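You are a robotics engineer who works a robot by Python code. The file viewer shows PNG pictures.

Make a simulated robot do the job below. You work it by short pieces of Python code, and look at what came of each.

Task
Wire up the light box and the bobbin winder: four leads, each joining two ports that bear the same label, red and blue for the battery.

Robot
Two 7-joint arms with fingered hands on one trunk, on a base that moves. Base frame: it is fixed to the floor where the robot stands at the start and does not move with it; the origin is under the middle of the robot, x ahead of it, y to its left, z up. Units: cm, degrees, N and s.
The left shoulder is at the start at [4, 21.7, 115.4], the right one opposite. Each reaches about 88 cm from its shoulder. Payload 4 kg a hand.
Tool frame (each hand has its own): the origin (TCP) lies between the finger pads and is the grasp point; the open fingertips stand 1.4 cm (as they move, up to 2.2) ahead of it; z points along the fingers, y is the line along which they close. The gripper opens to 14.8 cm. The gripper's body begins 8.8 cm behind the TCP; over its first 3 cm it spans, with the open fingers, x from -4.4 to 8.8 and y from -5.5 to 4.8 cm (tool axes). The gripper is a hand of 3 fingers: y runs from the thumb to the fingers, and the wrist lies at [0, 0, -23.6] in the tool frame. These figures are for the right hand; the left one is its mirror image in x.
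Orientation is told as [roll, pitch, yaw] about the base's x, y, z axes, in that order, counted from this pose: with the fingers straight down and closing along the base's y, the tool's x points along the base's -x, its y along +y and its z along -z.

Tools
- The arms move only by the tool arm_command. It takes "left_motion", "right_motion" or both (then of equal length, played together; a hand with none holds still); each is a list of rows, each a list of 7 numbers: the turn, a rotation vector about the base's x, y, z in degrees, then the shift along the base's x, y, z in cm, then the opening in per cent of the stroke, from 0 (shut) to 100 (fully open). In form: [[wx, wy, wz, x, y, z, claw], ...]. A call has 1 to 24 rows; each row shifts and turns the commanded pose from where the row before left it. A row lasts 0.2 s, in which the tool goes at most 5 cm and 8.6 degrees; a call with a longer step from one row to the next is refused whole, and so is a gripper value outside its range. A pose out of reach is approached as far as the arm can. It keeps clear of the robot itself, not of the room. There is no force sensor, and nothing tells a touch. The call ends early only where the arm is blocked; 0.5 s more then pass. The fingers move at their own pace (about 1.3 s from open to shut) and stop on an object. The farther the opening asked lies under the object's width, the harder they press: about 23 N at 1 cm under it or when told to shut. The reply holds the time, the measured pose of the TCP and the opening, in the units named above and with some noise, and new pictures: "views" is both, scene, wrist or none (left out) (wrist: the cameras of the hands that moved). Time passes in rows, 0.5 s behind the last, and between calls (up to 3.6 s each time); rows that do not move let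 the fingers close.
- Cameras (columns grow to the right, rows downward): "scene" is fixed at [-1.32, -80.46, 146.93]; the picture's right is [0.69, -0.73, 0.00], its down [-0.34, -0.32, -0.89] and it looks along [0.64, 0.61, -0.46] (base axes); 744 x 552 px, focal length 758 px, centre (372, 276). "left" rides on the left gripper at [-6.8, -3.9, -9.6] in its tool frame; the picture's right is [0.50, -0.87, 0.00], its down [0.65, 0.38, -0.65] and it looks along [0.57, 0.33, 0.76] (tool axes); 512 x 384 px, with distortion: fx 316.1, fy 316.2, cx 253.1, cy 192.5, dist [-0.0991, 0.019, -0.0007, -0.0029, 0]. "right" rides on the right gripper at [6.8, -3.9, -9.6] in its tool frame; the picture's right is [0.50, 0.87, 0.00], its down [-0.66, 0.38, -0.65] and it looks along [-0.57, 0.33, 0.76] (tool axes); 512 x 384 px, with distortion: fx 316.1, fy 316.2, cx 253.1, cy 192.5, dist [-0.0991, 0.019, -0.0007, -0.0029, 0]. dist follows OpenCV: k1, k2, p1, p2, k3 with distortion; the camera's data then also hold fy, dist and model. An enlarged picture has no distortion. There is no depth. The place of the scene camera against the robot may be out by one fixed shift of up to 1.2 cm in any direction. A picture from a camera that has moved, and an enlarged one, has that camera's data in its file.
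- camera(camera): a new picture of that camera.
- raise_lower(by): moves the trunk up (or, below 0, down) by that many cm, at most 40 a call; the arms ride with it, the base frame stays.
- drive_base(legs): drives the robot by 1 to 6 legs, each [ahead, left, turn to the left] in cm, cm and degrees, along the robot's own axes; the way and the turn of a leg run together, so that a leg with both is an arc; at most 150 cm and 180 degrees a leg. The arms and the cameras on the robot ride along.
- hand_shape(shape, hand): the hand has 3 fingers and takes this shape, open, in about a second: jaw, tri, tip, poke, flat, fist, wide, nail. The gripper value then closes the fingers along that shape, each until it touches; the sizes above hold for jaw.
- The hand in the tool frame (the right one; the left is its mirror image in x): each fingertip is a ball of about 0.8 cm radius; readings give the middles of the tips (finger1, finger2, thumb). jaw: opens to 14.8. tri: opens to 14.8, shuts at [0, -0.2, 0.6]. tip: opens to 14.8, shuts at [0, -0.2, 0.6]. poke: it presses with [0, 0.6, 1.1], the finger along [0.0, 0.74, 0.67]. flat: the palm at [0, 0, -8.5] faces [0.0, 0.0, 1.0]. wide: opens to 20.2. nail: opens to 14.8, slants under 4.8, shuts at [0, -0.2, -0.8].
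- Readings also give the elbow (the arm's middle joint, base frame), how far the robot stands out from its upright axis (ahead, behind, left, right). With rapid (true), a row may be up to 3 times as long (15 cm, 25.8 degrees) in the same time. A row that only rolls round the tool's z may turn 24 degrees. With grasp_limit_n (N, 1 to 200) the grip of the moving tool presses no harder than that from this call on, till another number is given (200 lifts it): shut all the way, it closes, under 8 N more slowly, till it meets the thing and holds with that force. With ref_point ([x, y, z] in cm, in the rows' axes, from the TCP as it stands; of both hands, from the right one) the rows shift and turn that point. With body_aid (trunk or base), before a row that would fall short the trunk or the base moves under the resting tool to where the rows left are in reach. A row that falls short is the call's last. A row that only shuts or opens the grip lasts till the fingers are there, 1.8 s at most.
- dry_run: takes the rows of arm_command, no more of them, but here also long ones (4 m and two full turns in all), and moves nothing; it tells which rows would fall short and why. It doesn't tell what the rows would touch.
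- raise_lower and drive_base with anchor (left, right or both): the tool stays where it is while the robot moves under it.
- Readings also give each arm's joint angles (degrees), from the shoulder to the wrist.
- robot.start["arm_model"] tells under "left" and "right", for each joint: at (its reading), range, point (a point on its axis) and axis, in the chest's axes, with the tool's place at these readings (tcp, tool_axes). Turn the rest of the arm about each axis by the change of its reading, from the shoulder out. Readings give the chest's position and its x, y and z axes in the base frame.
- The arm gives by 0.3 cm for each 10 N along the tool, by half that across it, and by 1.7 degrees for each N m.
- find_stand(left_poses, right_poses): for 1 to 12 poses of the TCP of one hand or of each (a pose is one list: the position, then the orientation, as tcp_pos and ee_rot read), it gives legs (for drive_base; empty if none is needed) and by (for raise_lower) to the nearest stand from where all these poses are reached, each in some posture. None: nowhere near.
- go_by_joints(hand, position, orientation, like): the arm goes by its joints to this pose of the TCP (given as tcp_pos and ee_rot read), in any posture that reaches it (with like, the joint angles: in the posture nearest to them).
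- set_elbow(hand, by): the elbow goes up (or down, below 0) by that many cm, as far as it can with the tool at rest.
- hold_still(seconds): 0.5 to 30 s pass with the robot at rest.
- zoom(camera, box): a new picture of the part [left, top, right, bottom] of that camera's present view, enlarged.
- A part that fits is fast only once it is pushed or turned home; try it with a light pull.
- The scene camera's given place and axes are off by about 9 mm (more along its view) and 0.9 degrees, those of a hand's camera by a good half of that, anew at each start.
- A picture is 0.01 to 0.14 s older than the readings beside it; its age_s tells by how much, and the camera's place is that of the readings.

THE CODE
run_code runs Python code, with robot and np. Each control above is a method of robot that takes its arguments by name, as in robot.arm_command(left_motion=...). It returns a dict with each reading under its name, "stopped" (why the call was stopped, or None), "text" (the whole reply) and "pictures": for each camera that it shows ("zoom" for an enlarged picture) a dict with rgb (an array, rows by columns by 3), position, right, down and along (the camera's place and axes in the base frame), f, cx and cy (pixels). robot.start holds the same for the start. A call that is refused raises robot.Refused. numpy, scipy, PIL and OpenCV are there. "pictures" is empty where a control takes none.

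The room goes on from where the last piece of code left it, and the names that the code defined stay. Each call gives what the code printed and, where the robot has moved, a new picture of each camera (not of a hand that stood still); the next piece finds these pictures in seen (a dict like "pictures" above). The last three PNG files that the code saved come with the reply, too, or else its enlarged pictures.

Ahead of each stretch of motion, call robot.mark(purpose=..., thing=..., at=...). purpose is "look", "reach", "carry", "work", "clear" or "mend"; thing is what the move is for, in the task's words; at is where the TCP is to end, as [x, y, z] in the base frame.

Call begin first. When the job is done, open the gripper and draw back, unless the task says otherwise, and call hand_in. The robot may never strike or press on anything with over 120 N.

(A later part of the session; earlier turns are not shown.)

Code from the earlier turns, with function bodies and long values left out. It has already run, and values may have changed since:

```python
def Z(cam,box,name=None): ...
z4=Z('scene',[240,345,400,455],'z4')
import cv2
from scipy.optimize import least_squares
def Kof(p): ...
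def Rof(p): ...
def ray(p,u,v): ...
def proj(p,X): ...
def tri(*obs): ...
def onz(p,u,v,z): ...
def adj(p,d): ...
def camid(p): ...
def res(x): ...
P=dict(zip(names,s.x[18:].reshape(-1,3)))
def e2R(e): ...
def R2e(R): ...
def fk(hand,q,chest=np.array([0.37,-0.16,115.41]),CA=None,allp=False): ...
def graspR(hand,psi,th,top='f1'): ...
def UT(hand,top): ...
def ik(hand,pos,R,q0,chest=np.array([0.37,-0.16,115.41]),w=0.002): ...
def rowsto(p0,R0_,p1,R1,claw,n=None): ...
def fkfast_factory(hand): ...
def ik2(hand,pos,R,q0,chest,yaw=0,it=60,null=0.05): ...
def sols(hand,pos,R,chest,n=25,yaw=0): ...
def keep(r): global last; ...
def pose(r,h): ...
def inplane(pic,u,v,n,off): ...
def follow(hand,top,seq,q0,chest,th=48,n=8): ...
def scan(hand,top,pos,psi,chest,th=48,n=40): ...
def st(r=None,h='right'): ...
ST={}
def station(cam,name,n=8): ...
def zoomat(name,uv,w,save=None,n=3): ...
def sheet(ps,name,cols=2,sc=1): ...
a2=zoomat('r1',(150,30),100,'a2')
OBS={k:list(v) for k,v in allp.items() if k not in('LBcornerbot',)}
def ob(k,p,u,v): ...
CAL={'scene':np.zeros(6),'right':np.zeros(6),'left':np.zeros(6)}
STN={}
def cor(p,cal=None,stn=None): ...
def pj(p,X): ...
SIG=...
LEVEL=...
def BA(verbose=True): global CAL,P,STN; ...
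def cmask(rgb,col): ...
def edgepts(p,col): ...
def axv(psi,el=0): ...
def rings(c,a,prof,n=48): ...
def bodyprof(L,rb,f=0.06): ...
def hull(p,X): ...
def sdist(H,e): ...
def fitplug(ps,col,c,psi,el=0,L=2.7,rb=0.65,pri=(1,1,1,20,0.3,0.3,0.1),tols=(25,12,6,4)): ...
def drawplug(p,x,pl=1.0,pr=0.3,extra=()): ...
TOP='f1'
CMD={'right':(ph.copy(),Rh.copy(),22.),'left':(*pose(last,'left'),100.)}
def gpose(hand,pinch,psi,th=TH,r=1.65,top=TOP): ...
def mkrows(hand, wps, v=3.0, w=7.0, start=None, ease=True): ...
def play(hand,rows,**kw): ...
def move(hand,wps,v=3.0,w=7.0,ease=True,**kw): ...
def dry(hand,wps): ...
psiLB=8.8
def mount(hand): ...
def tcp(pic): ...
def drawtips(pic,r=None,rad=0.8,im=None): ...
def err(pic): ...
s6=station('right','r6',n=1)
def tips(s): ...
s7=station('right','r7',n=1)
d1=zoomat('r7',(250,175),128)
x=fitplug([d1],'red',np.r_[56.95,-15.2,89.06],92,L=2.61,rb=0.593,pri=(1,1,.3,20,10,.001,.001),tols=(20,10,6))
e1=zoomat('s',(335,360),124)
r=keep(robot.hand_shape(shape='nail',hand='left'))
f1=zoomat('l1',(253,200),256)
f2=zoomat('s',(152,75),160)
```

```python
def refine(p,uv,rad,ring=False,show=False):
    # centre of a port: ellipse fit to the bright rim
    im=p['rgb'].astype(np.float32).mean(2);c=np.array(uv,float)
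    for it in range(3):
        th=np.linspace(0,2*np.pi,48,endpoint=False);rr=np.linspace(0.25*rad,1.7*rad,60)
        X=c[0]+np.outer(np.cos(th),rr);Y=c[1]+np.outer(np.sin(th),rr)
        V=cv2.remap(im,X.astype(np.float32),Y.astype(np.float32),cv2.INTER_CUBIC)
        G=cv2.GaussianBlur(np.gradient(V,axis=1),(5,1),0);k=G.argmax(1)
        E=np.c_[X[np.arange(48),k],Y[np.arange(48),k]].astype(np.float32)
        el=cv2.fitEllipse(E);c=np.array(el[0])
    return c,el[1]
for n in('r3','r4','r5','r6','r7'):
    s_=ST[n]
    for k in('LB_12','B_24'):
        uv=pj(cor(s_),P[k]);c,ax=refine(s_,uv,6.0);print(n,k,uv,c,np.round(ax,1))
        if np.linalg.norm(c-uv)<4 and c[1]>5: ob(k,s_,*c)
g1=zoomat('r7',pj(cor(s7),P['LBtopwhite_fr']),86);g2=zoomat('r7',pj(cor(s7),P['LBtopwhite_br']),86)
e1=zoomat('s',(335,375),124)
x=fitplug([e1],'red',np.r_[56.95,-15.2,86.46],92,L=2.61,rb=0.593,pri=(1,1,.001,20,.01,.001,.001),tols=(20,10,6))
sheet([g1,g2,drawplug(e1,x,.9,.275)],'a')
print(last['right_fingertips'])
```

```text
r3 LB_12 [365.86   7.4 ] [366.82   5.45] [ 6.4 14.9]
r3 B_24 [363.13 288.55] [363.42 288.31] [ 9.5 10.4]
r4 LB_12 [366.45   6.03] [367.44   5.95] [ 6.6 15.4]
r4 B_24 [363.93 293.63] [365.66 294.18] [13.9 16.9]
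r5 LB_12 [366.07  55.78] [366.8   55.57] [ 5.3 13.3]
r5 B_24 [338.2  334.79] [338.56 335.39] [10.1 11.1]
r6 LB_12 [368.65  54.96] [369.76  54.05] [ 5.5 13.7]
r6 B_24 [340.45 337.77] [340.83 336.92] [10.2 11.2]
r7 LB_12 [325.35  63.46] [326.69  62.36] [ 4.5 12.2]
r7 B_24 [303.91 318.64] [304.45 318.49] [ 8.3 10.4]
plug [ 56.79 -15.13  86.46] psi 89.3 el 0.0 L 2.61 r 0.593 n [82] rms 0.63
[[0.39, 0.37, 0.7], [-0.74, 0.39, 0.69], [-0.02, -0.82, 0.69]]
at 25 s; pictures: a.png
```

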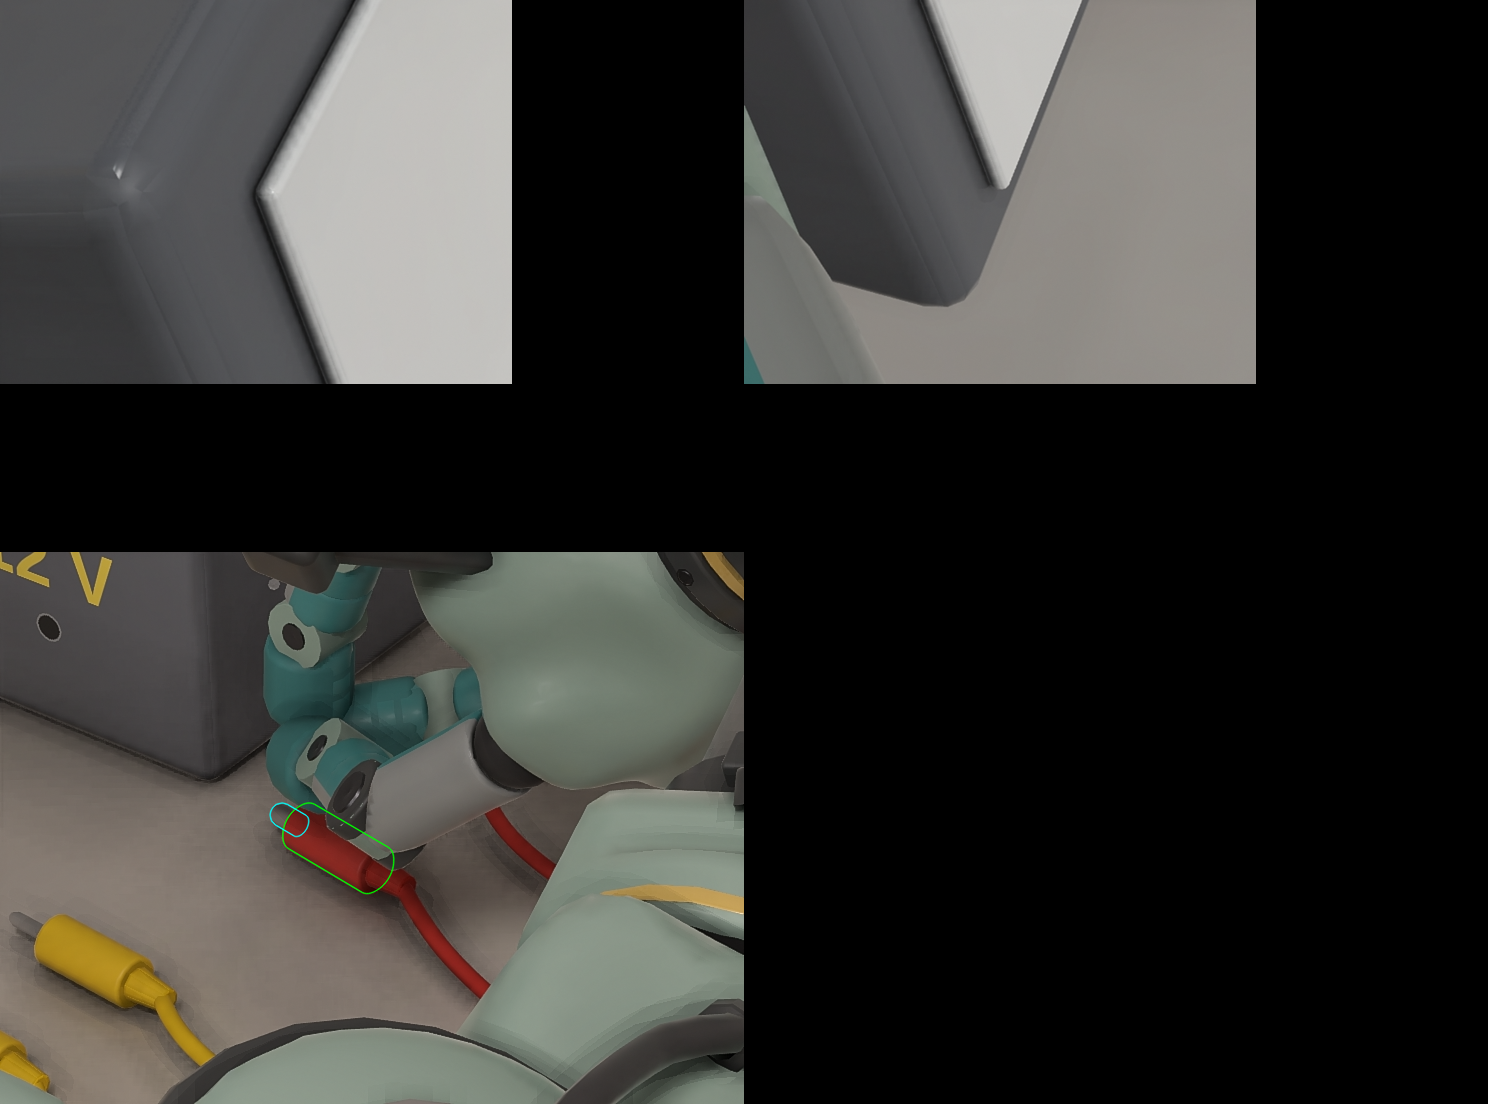

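```python
TH=55
xB=np.r_[56.87,-15.18,86.46,89.5,0,2.61,.593]
pin=np.r_[(xB[:3]-0.45*axv(xB[3]))[:2],86.85]
pg,Rg=gpose('right',pin,90,th=TH,r=1.5);print(pg)
robot.mark(purpose='mend',thing='red lead plug',at=pg.round(1).tolist())
p0,R0_,_=CMD['right']
play('right',[[0,0,0,0,0,0,17]]+mkrows('right',[(pg+[0,0,1.5],Rg,17),(pg,Rg,17)],start=(p0,R0_,17),v=1.0,w=5),grasp_limit_n=6)
s8=station('right','r8',n=1);err(s8);tips(s8)
d1=zoomat('r8',(250,175),170,n=1)
x=fitplug([d1],'red',xB[:3],xB[3],L=2.61,rb=0.593,pri=(1,1,.001,20,.01,.001,.001),tols=(30,12,6))
sheet([drawtips(d1,im=drawplug(d1,x,0.9,0.275))],'a',cols=1,sc=2)
```

```text
[ 56.87 -15.69  87.81]
t 27.0 stopped None [56.94, -15.73, 87.97] [35.7, 45.0, -44.6] w 2.45 [[1.76, 1.03, 0.63], [-1.7, 1.18, 0.57], [-0.03, -2.03, 0.59]] q [54.7, 38.4, -47.2, 72.2, 137.2, -92.4, 16.3] el [29.68, -42.31, 99.75] chest [0.47, -0.03, 115.11]
  meas-cmd [ 0.07 -0.04  0.16] [-0.05 -0.22  0.09]
r8 pos [ 50.06 -21.45  96.52] sd [0. 0. 0.] rot sd [0. 0. 0.]
tcp [ 56.9  -15.84  87.83] -cmd [ 0.04 -0.15  0.02] [ 0.04 -0.26 -0.04]
tips [[56.91, -14.15, 89.14], [58.78, -15.88, 86.79], [55.16, -15.95, 86.63]] gap 3.62
plug [ 56.7  -15.24  86.46] psi 88.7 el -0.0 L 2.61 r 0.593 n [243] rms 1.14
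at 27 s; pictures: scene, right, a.png
```

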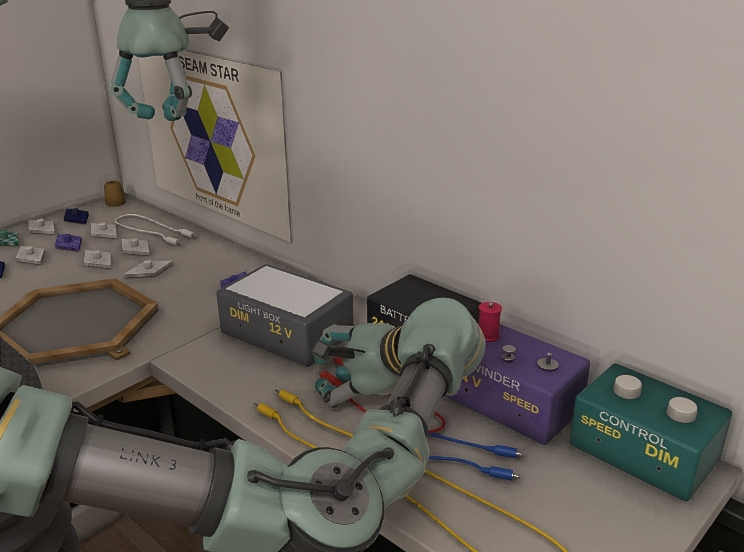

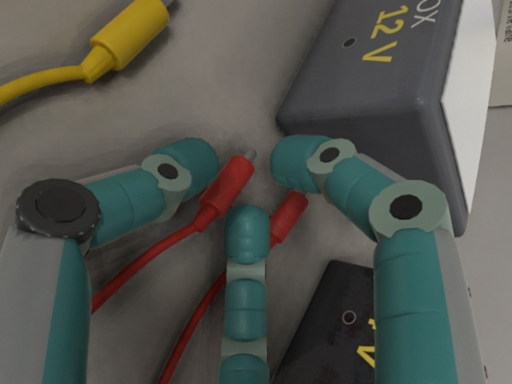

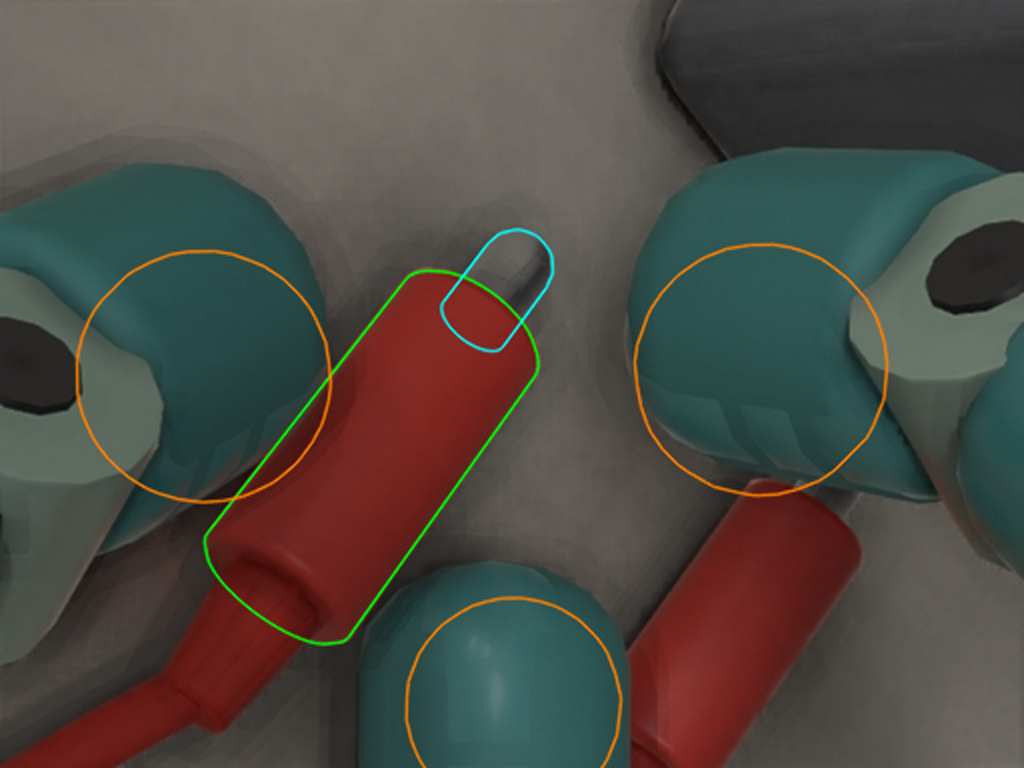

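```python
play('right',[[0,0,0,-0.15,0.1,-0.3,17]])
s9=station('right','r9',n=1);err(s9);tips(s9)
d1=zoomat('r9',(250,175),170,n=1)
x=fitplug([d1],'red',x[:3],x[3],L=2.61,rb=0.593,pri=(1,1,.001,20,.01,.001,.001),tols=(30,12,6))
sheet([drawtips(d1,im=drawplug(d1,x,0.9,0.275))],'a',cols=1,sc=2)
```

```text
t 28.0 stopped None [56.89, -15.77, 87.96] [36.0, 44.9, -44.5] w 2.52 [[1.76, 1.03, 0.63], [-1.7, 1.18, 0.57], [0.02, -1.9, 0.45]] q [54.5, 38.5, -47.1, 72.4, 137.0, -92.3, 16.1] el [29.69, -42.54, 99.5] chest [0.44, -0.03, 115.11]
  meas-cmd [ 0.17 -0.18  0.45] [ 0.03 -0.44 -0.02]
r9 pos [ 49.89 -21.38  96.58] sd [0. 0. 0.] rot sd [0. 0. 0.]
tcp [ 56.77 -15.77  87.91] -cmd [ 0.05 -0.18  0.41] [ 0.01 -0.47 -0.06]
tips [[56.77, -14.09, 89.22], [58.65, -15.81, 86.88], [55.12, -15.94, 86.88]] gap 3.53
plug [ 56.72 -15.08  86.46] psi 88.9 el 0.0 L 2.61 r 0.593 n [244] rms 1.26
at 28 s; pictures: scene, a.png
```

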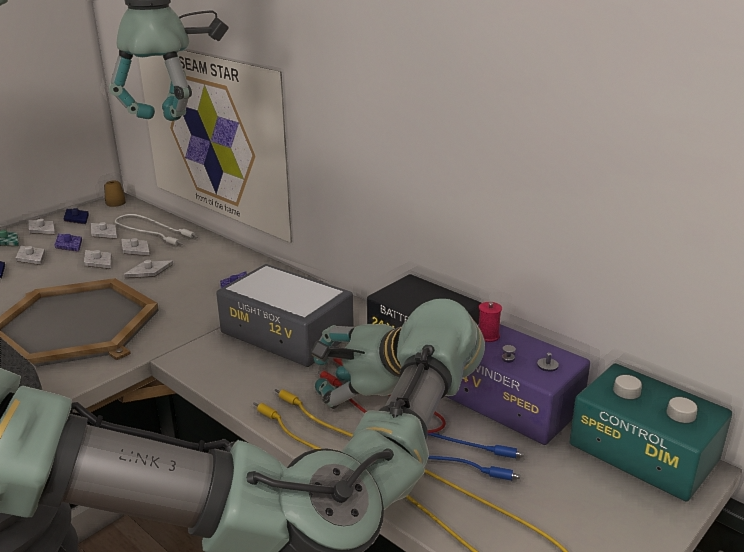

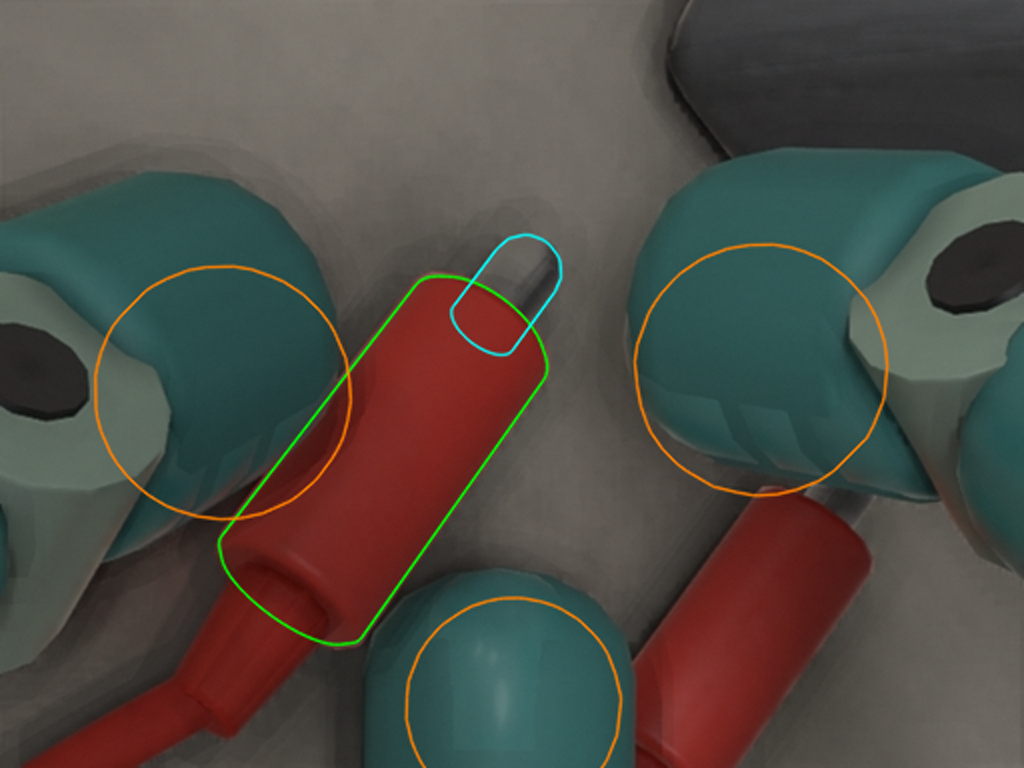

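```python
play('right',[[0,0,0,0,0,0.12,0]],grasp_limit_n=6)
def gap(r,h='right'):
    t=np.array(r[h+'_fingertips']);u=UT(h,TOP)
    print('t',r['time_s'],'w',r[h+'_grip_width'],t.tolist(),'gap %.2f'%np.linalg.norm(t[1]-t[2]),'z',r[h+'_tcp_pos'][2])
ims=[]
for i in range(4):
    r=keep(robot.hold_still(seconds=0.5));gap(r)
    ims.append(robot.zoom(camera='right',box=[186,127,314,223])['pictures']['zoom'])
sheet(ims,'a')
```

```text
t 28.9 stopped None [56.79, -15.74, 87.77] [35.7, 44.8, -44.6] w 0.76 [[0.93, 0.57, 0.59], [-1.2, 1.0, 0.69], [0.01, -1.13, 0.64]] q [54.3, 38.5, -47.2, 72.7, 136.8, -92.1, 16.1] el [29.5, -42.31, 99.5] chest [0.61, -0.0, 115.26]
  meas-cmd [ 0.07 -0.15  0.14] [-0.19 -0.36  0.09]
t 29.5 w 0.7 [[0.43, 0.18, 0.69], [-1.24, 0.9, 0.64], [0.03, -1.38, 0.61]] gap 2.61 z 87.83
t 30.1 w 0.67 [[0.41, 0.13, 0.49], [-0.92, 0.81, 0.46], [-0.02, -1.11, 0.48]] gap 2.12 z 87.85
t 30.7 w 0.67 [[0.37, 0.14, 0.59], [-0.92, 0.81, 0.46], [-0.02, -1.11, 0.48]] gap 2.12 z 87.84
t 31.3 w 0.67 [[0.37, 0.14, 0.59], [-0.92, 0.81, 0.46], [-0.02, -1.11, 0.48]] gap 2.12 z 87.84
at 31 s; pictures: scene, right, a.png
```

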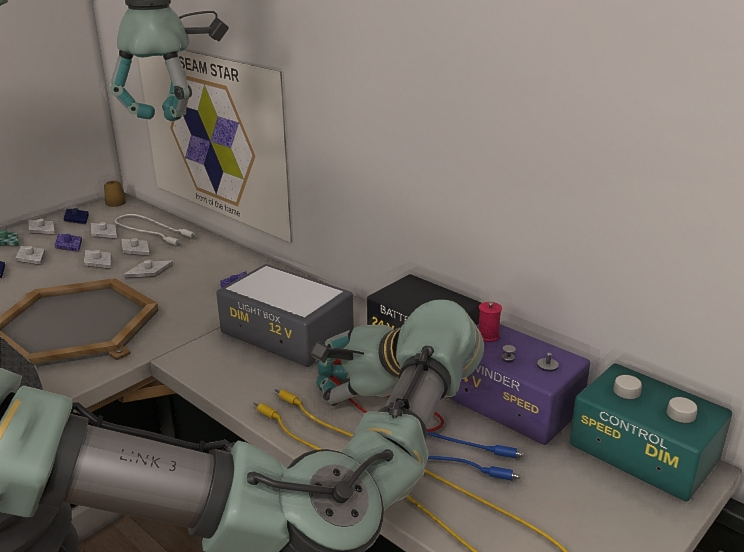

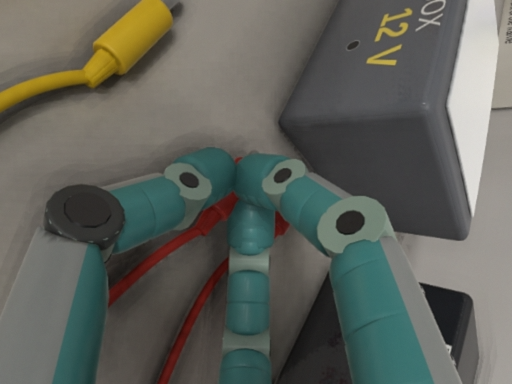

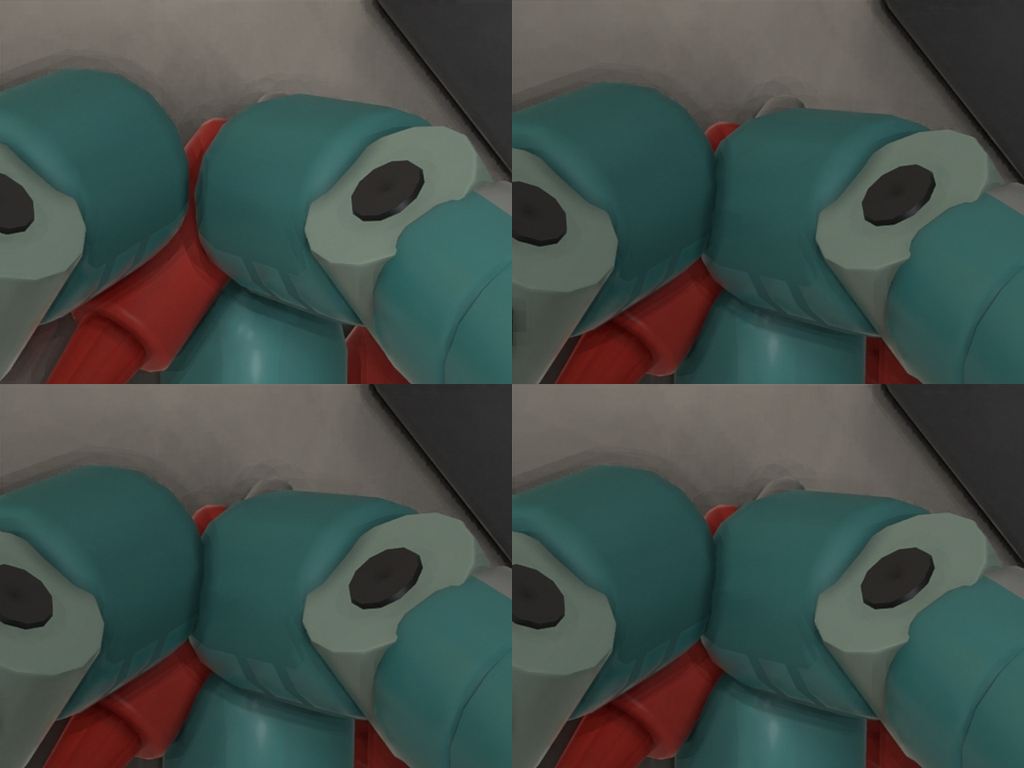

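```python
play('right',[[0,0,0,0,0,0.1,14],[0,0,0,0,0,0,14],[0,0,0,0,0,0,6.5]],grasp_limit_n=10)
gap(last)
ims=[robot.zoom(camera='right',box=[186,127,314,223])['pictures']['zoom']]
for i in range(3):
    r=keep(robot.hold_still(seconds=0.5));gap(r)
    ims.append(robot.zoom(camera='right',box=[186,127,314,223])['pictures']['zoom'])
sheet(ims,'a')
```

```text
t 36.5 stopped None [56.71, -15.68, 87.76] [35.5, 45.0, -44.7] w 0.89 [[0.47, 0.26, 0.4], [-1.0, 0.9, 0.46], [0.06, -1.24, 0.6]] q [54.4, 38.5, -47.3, 72.8, 136.9, -92.2, 16.4] el [29.49, -42.58, 99.41] chest [0.63, 0.01, 115.26]
  meas-cmd [-0.01 -0.09  0.03] [-0.15 -0.12  0.13]
t 36.5 w 0.89 [[0.47, 0.26, 0.4], [-1.0, 0.9, 0.46], [0.06, -1.24, 0.6]] gap 2.39 z 87.76
t 37.1 w 0.74 [[0.59, 0.31, 0.5], [-0.92, 0.82, 0.61], [0.06, -1.24, 0.6]] gap 2.28 z 87.77
t 37.7 w 0.74 [[0.59, 0.31, 0.5], [-0.92, 0.82, 0.61], [0.06, -1.24, 0.6]] gap 2.28 z 87.77
t 38.3 w 0.74 [[0.59, 0.31, 0.5], [-0.92, 0.82, 0.61], [0.06, -1.24, 0.6]] gap 2.28 z 87.77
at 38 s; pictures: scene, a.png
```

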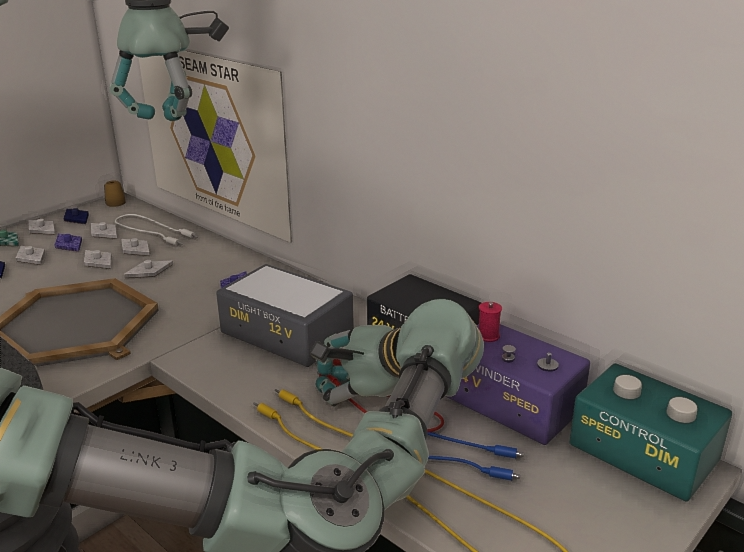

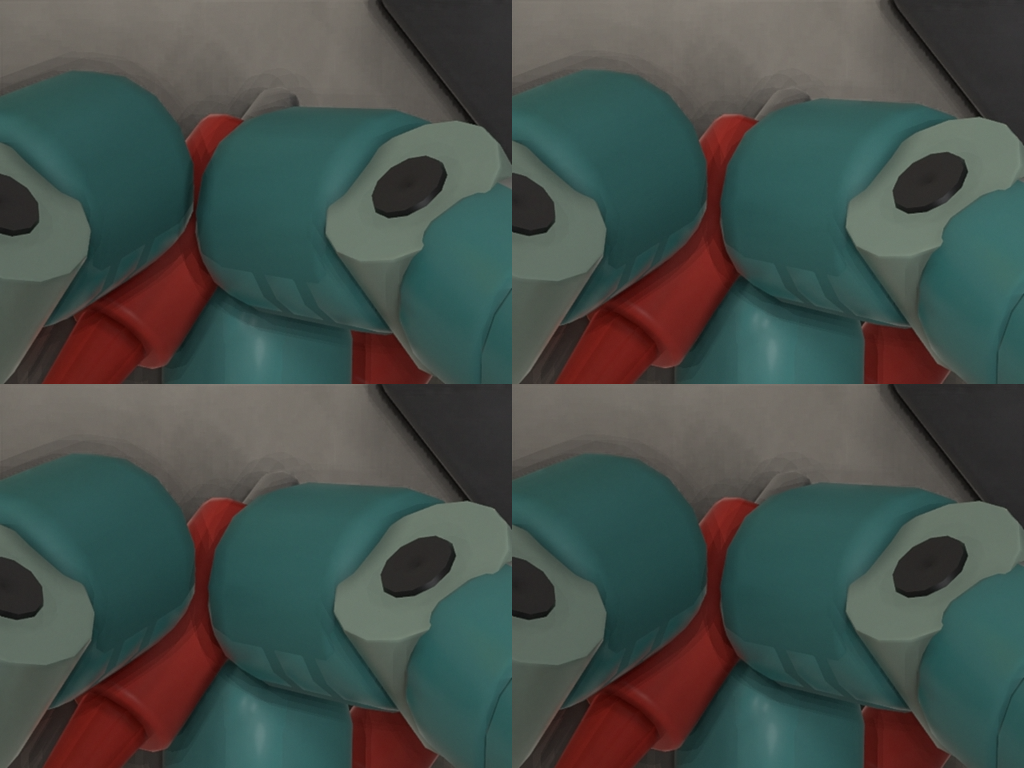

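```python
robot.mark(purpose='carry',thing='red lead plug',at=[52.5,-6.5,90])
play('right',[[0,0,0,0,0,0.4,6.5],[0,0,0,0,0,0.5,6.5]]);gap(last)
ims=[robot.zoom(camera='right',box=[186,127,314,223])['pictures']['zoom']]
r=keep(robot.hold_still(seconds=0.5));gap(r)
ims.append(robot.zoom(camera='right',box=[186,127,314,223])['pictures']['zoom'])
ims.append(zoomat('s',(335,375),124,n=1))
sheet(ims,'a')
```

```text
t 39.6 stopped None [56.78, -15.67, 88.59] [35.5, 45.0, -44.7] w 1.01 [[1.07, 0.58, 0.56], [-1.14, 0.63, 0.62], [0.0, -1.15, 0.54]] q [55.1, 38.9, -47.4, 73.4, 137.4, -92.5, 17.4] el [29.52, -42.7, 99.99] chest [0.64, 0.01, 115.26]
  meas-cmd [ 0.06 -0.08 -0.04] [-0.15 -0.12  0.13]
t 39.6 w 1.01 [[1.07, 0.58, 0.56], [-1.14, 0.63, 0.62], [0.0, -1.15, 0.54]] gap 2.12 z 88.59
t 40.1 w 0.96 [[1.07, 0.58, 0.56], [-1.14, 0.63, 0.62], [0.0, -1.15, 0.54]] gap 2.12 z 88.6
at 40 s; pictures: scene, right, a.png
```

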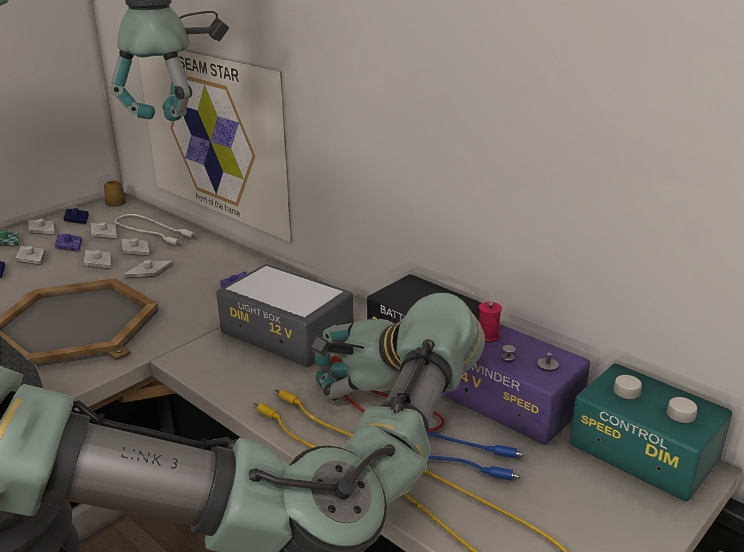

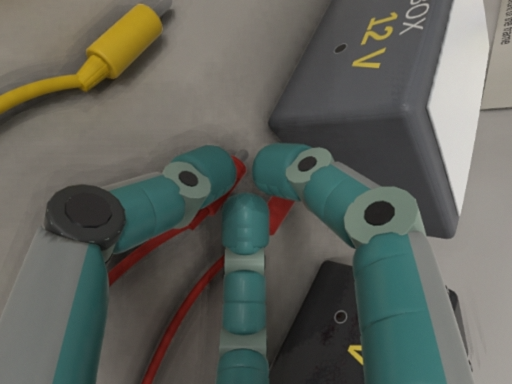

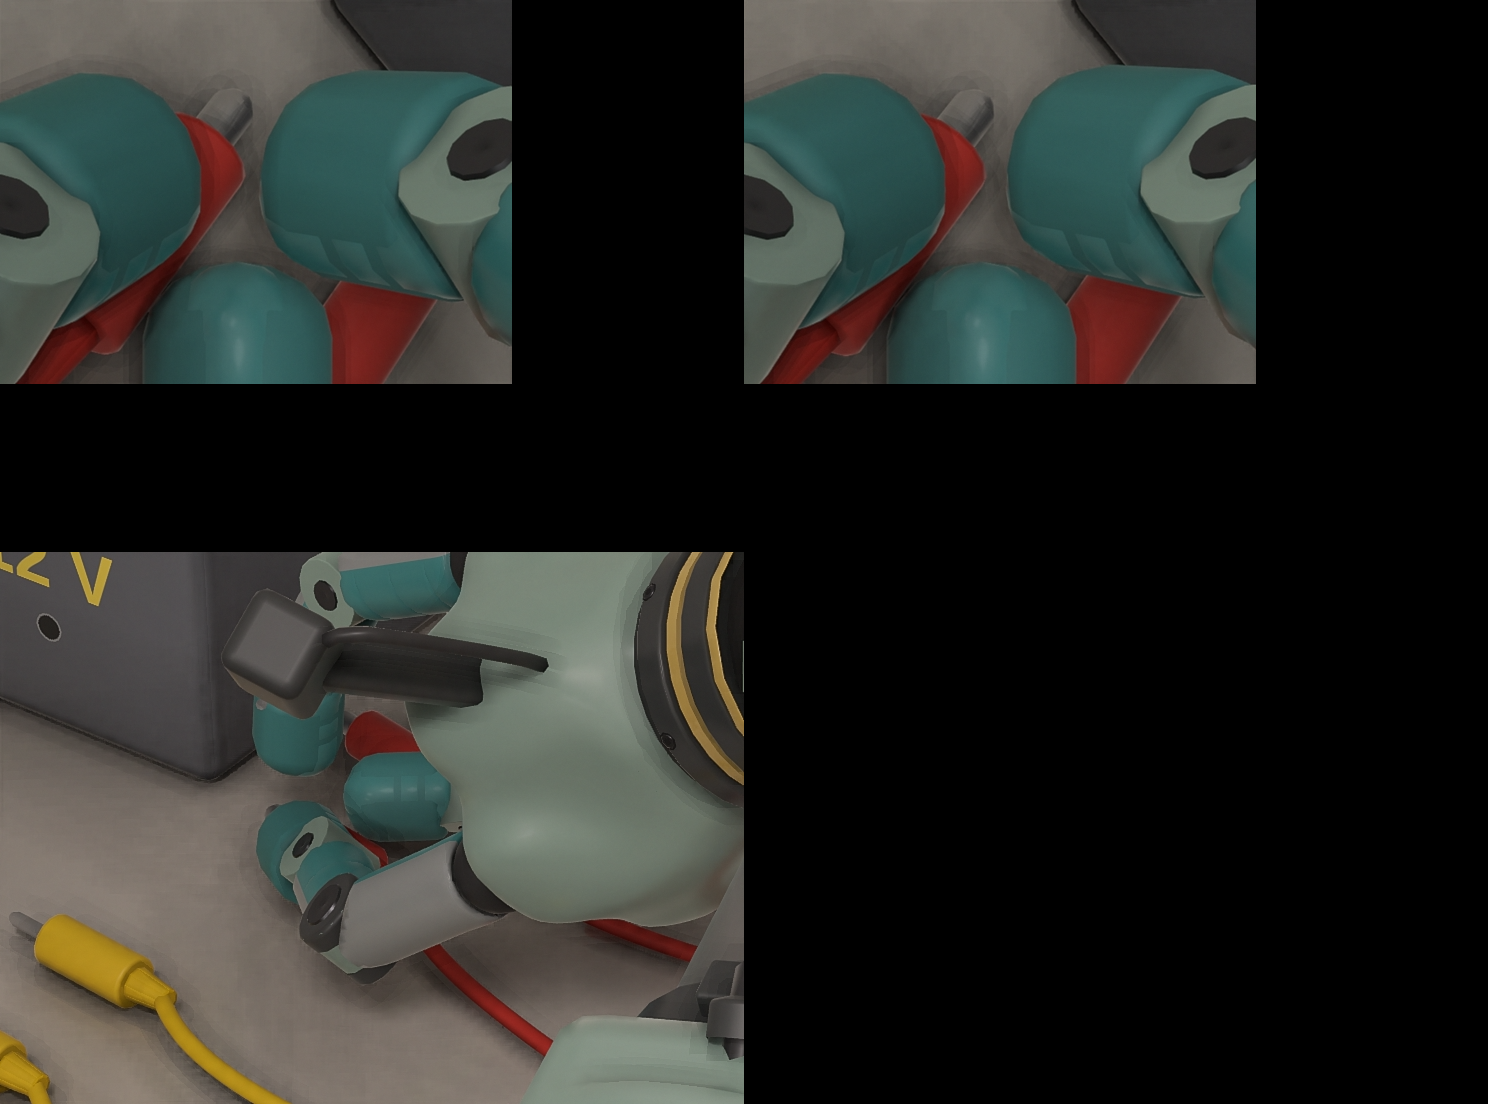

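```python
def vR(psi,th=0):
    # thumb at the tail, plug along tool +y, leaned back by th
    c,s=np.cos(np.radians(th)),np.sin(np.radians(th));h=axv(psi);Zv=np.array([0,0,1.])
    z=s*h-c*Zv;y=c*h+s*Zv;return np.c_[np.cross(y,z),y,z]
s10=station('right','r10',n=1);d1=zoomat('r10',(250,175),128,n=1)
x=fitplug([d1],'red',np.r_[56.8,-15.1,86.46],89,L=2.61,rb=0.593,pri=(1,1,.001,20,.01,.001,.001),tols=(30,12,6))
xB=x.copy()
Rv=vR(90);pv=np.r_[(xB[:3]-1.35*axv(90))[:2],91.0]
p2=np.r_[(P['LB_12']-4.5*axv(psiLB))[:2],90.0]
dry('right',[(CMD['right'][0]+[0,-.5,2],CMD['right'][1],18),(pv,Rv,18),(pv-[0,0,3.5],Rv,18),(pv,Rv,18),(p2,vR(psiLB),5),(p2+[2,0,0],vR(psiLB),5)])
robot.mark(purpose='mend',thing='red lead plug',at=(pv-[0,0,3.5]).round(1).tolist())
```

```text
r10 pos [ 50.05 -21.28  97.24] sd [0. 0. 0.] rot sd [0. 0. 0.]
plug [ 56.73 -14.99  86.46] psi 88.9 el -0.0 L 2.61 r 0.593 n [177] rms 0.43
every row is in reach
right fingertips at the last pose, as now bent (base frame): [[54.0, -5.5, 89.4], [54.5, -7.6, 89.4], [52.4, -6.9, 89.4]]
at 40 s; pictures: scene, 176_zoom.png
```

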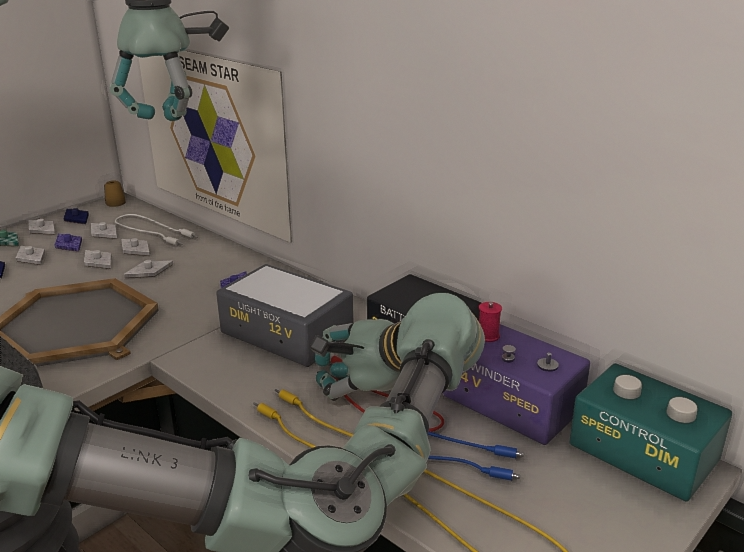

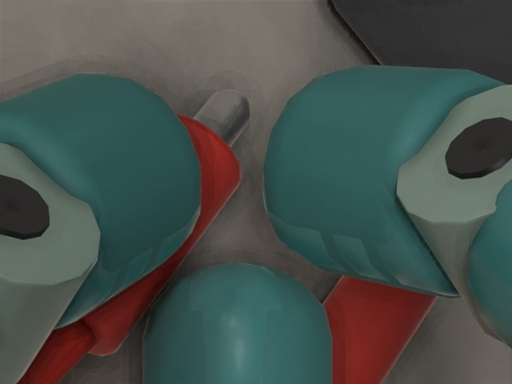

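```python
p0,R0_,_=CMD['right']
pv[2]=90.0
move('right',[(p0+[0,-.2,1.2],R0_,14),(pv,Rv,18)],w=8)
s11=station('right','r11',n=1);err(s11);tips(s11)
d1=zoomat('r11',(250,160),170,n=1)
x=fitplug([d1],'red',xB[:3],xB[3],L=2.61,rb=0.593,pri=(1,1,.001,20,.01,.001,.001),tols=(30,12,6))
e1=zoomat('s',(335,375),124,n=1)
sheet([drawtips(d1,im=drawplug(d1,x,0.9,0.275)),drawplug(e1,x,.9,.275)],'a',cols=2,sc=1.3)
```

```text
t 43.1 stopped None [56.79, -16.22, 90.04] [0.5, 0.1, -0.2] w 2.6 [[1.87, 0.96, 0.53], [-1.81, 1.03, 0.65], [0.0, -2.05, 0.56]] q [76.7, 27.6, -69.2, 82.9, 122.0, -128.0, 7.6] el [37.28, -35.93, 108.59] chest [0.55, 0.04, 115.21]
  meas-cmd [0.06 0.12 0.04] [ 0.5  0.1 -0.2]
r11 pos [ 49.89 -20.28  99.57] sd [0. 0. 0.] rot sd [0. 0. 0.]
tcp [ 56.68 -16.3   89.99] -cmd [-0.05  0.03 -0.01] [ 0.47  0.13 -0.24]
tips [[54.82, -15.33, 89.47], [58.5, -15.28, 89.34], [56.67, -18.35, 89.41]] gap 3.57
plug [ 56.64 -15.23  86.46] psi 89.1 el -0.0 L 2.61 r 0.593 n [119] rms 0.23
at 43 s; pictures: scene, right, a.png
```

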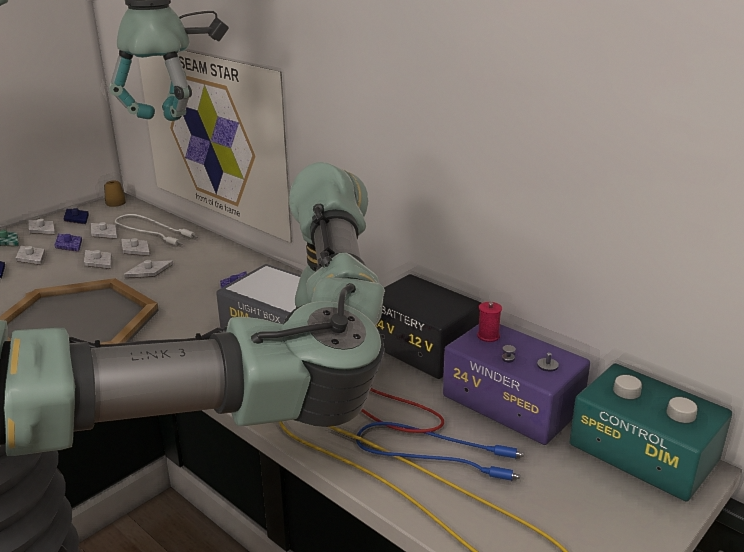

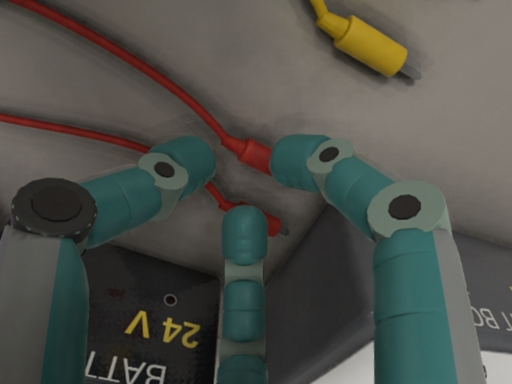

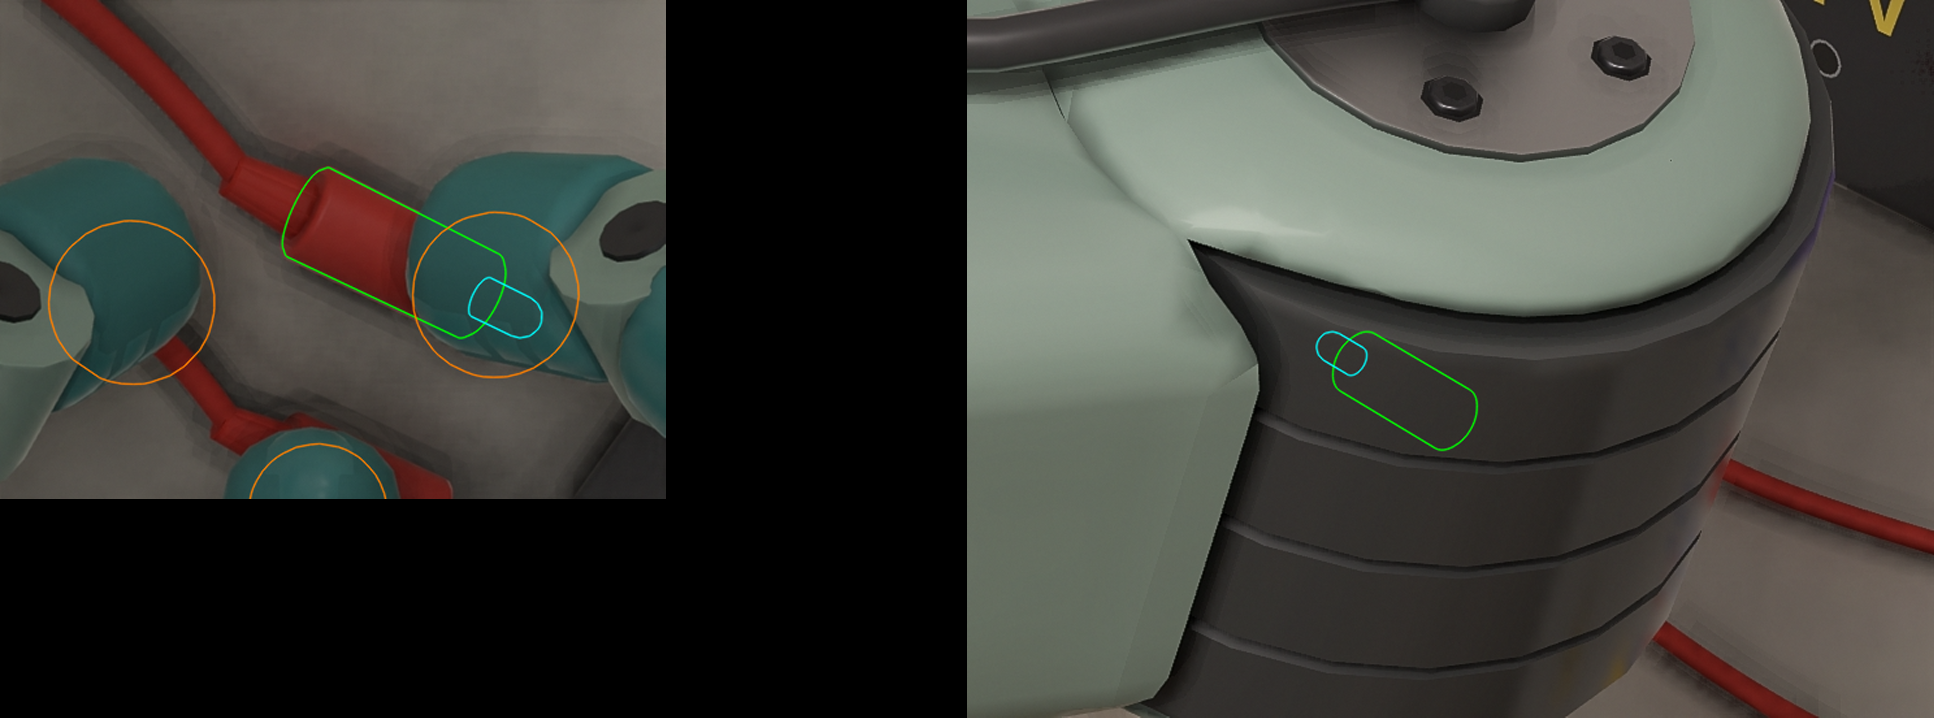

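```python
def portobs(k,stname,rad=None,w=86,add=True):
    s_=ST[stname];uv=pj(cor(s_),P[k]);z=zoomat(stname,uv,w,n=1);q=cor(z);uv=pj(q,P[k])
    rad=rad or 0.27*z['f']/np.linalg.norm(P[k]-q['position'])
    c,ax=refine(z,uv,rad);print(k,'pred',uv,'found',c,np.round(ax,1))
    im=z['rgb'].copy();cv2.drawMarker(im,tuple(np.int32(np.round(c))),(0,255,0),cv2.MARKER_CROSS,10,1)
    return z,c,im
z,c,im=portobs('B_24','r11')
y1=zoomat('r11',(372,45),100,n=1)
xy=fitplug([a2,z4,y1],'yellow',P['yelA'],90,pri=(1,1,1,20,.3,.3,.1))
sheet([im,drawplug(y1,xy,1.0,.18)],'a')
```

```text
B_24 pred [262.28 194.31] found [250.94 187.74] [56. 61.]
plug [ 50.09 -14.47  86.42] psi 94.0 el -0.0 L 2.65 r 0.600 n [156, 101, 475] rms 0.84
at 43 s; pictures: a.png
```

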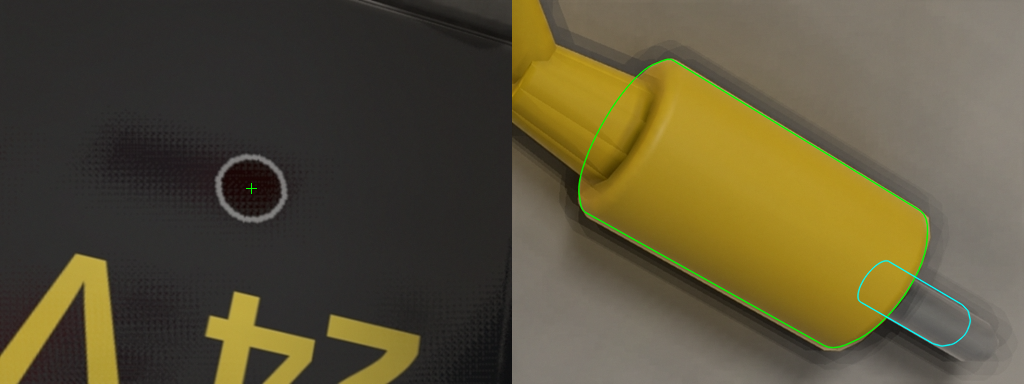

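```python
ob('B_24',z,*c)
import inspect
def BA(verbose=True,sp=0.055):
    global CAL,STN,P
    names=[k for k in OBS if len({o[0]['st'] for o in OBS[k]})>1]
    sts=sorted({o[0]['st'] for k in names for o in OBS[k] if o[0]['cam']!='scene'})
    pics={id(o[0]):o[0] for k in names for o in OBS[k]}
    def unpack(x):
        return dict(zip(('scene','right','left'),x[:18].reshape(3,6))),dict(zip(sts,x[18:18+6*len(sts)].reshape(-1,6))),dict(zip(names,x[18+6*len(sts):].reshape(-1,3)))
    def res(x,rep=False):
        cal,stn,D=unpack(x);r=[cal['scene']/[.6,.6,.9,.55,.55,.55],cal['right']/.35,cal['left']/.35]
        r+=[stn[s]/[sp,sp,sp,.06,.06,.06] for s in sts]
        C={i:cor(p,cal,stn) for i,p in pics.items()}
        for k in names:
            for p,u,v in OBS[k]:
                sg=SIG.get(k,1.0)*(3 if 'white' in k and p['st'] not in('s0','r0') else 1)
                e=pj(C[id(p)],D[k])-[u,v];r.append(e/sg)
                if rep and np.linalg.norm(e)/sg>2.5: print('  res',k,p['st'],e)
        for g,s in LEVEL:
            z=np.array([D[k][2] for k in g if k in D]);r.append((z-z.mean())/s)
        return np.concatenate(r)
    x0=np.r_[CAL['scene'],CAL['right'],CAL['left'],np.array([STN.get(s,np.zeros(6)) for s in sts]).ravel(),np.array([P[k] if k in P else tri(*[(cor(p),u,v) for p,u,v in OBS[k]])[0] for k in names]).ravel()]
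    s=least_squares(res,x0,loss='soft_l1',f_scale=2,max_nfev=15)
    CAL,stn,D=unpack(s.x);STN.update(stn);P.update(D);res(s.x,True)
    sd=np.sqrt(np.diag(np.linalg.inv(s.jac.T@s.jac)));c,_,Ds=unpack(sd)
    print('cost %.1f'%s.cost,'n',len(s.fun)-len(s.x))
    for k in CAL:print(k,CAL[k],'+-',c[k])
    if verbose:
        for k in names:
            if verbose is True or k in verbose: print(k,D[k],'+-',Ds[k])
BA(['LB_12','B_12','B_24','redA','redB'])
x=fitplug([d1],'red',np.r_[x[:2],P['redB'][2]],x[3],L=2.61,rb=0.593,pri=(1,1,.001,20,.01,.001,.001),tols=(30,12,6))
xB=x.copy()
pv=np.r_[(xB[:3]-1.45*axv(89))[:2],87.45];Rv=vR(89)
move('right',[(pv+[0,0,1.3],Rv,24),(pv,Rv,24)],v=1.0)
s12=station('right','r12',n=1);err(s12);tips(s12)
d1=zoomat('r12',(250,170),170,n=1)
x=fitplug([d1],'red',xB[:3],xB[3],L=2.61,rb=0.593,pri=(1,1,.001,20,10,.001,.001),tols=(30,12,6))
sheet([drawtips(d1,im=drawplug(d1,x,0.9,0.275))],'a',cols=1,sc=2)
```

```text
cost 13.5 n 88
scene [-0.84 -0.56 -0.01 -0.31  0.42 -0.32] +- [0.31 0.31 0.33 0.16 0.17 0.21]
right [ 0.36 -0.6   0.14 -0.08  0.25 -0.12] +- [0.08 0.07 0.22 0.11 0.12 0.2 ]
left [ 0.26 -0.04  0.06 -0.01 -0.17 -0.14] +- [0.32 0.26 0.32 0.3  0.32 0.3 ]
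LB_12 [56.06 -6.05 88.98] +- [0.14 0.11 0.18]
B_24 [ 67.06 -15.86  88.95] +- [0.17 0.09 0.19]
B_12 [ 67.16 -22.85  88.94] +- [0.16 0.08 0.2 ]
redA [ 61.12 -16.26  86.56] +- [0.17 0.12 0.22]
redB [ 57.22 -15.76  86.56] +- [0.16 0.11 0.22]
plug [ 56.69 -15.17  86.56] psi 88.9 el -0.0 L 2.61 r 0.593 n [119] rms 0.25
t 44.4 stopped None [56.62, -16.63, 87.45] [0.0, -0.1, -0.9] w 3.53 [[2.13, 1.32, 0.67], [-2.26, 1.33, 0.62], [0.06, -2.5, 0.63]] q [73.7, 27.7, -68.8, 83.0, 118.0, -125.9, 6.4] el [36.43, -36.24, 106.63] chest [0.54, 0.03, 115.21]
  meas-cmd [-0.05 -0.01  0.  ] [-0.  -0.1  0.1]
r12 pos [ 49.79 -20.56  97.18] sd [0. 0. 0.] rot sd [0. 0. 0.]
tcp [ 56.65 -16.73  87.59] -cmd [-0.02 -0.1   0.14] [0.09 0.01 0.1 ]
tips [[54.54, -15.37, 86.92], [58.93, -15.43, 86.97], [56.55, -19.22, 86.95]] gap 4.48
plug [ 56.76 -15.3   86.56] psi 89.0 el 1.0 L 2.61 r 0.593 n [267] rms 0.46
at 44 s; pictures: scene, right, a.png
```

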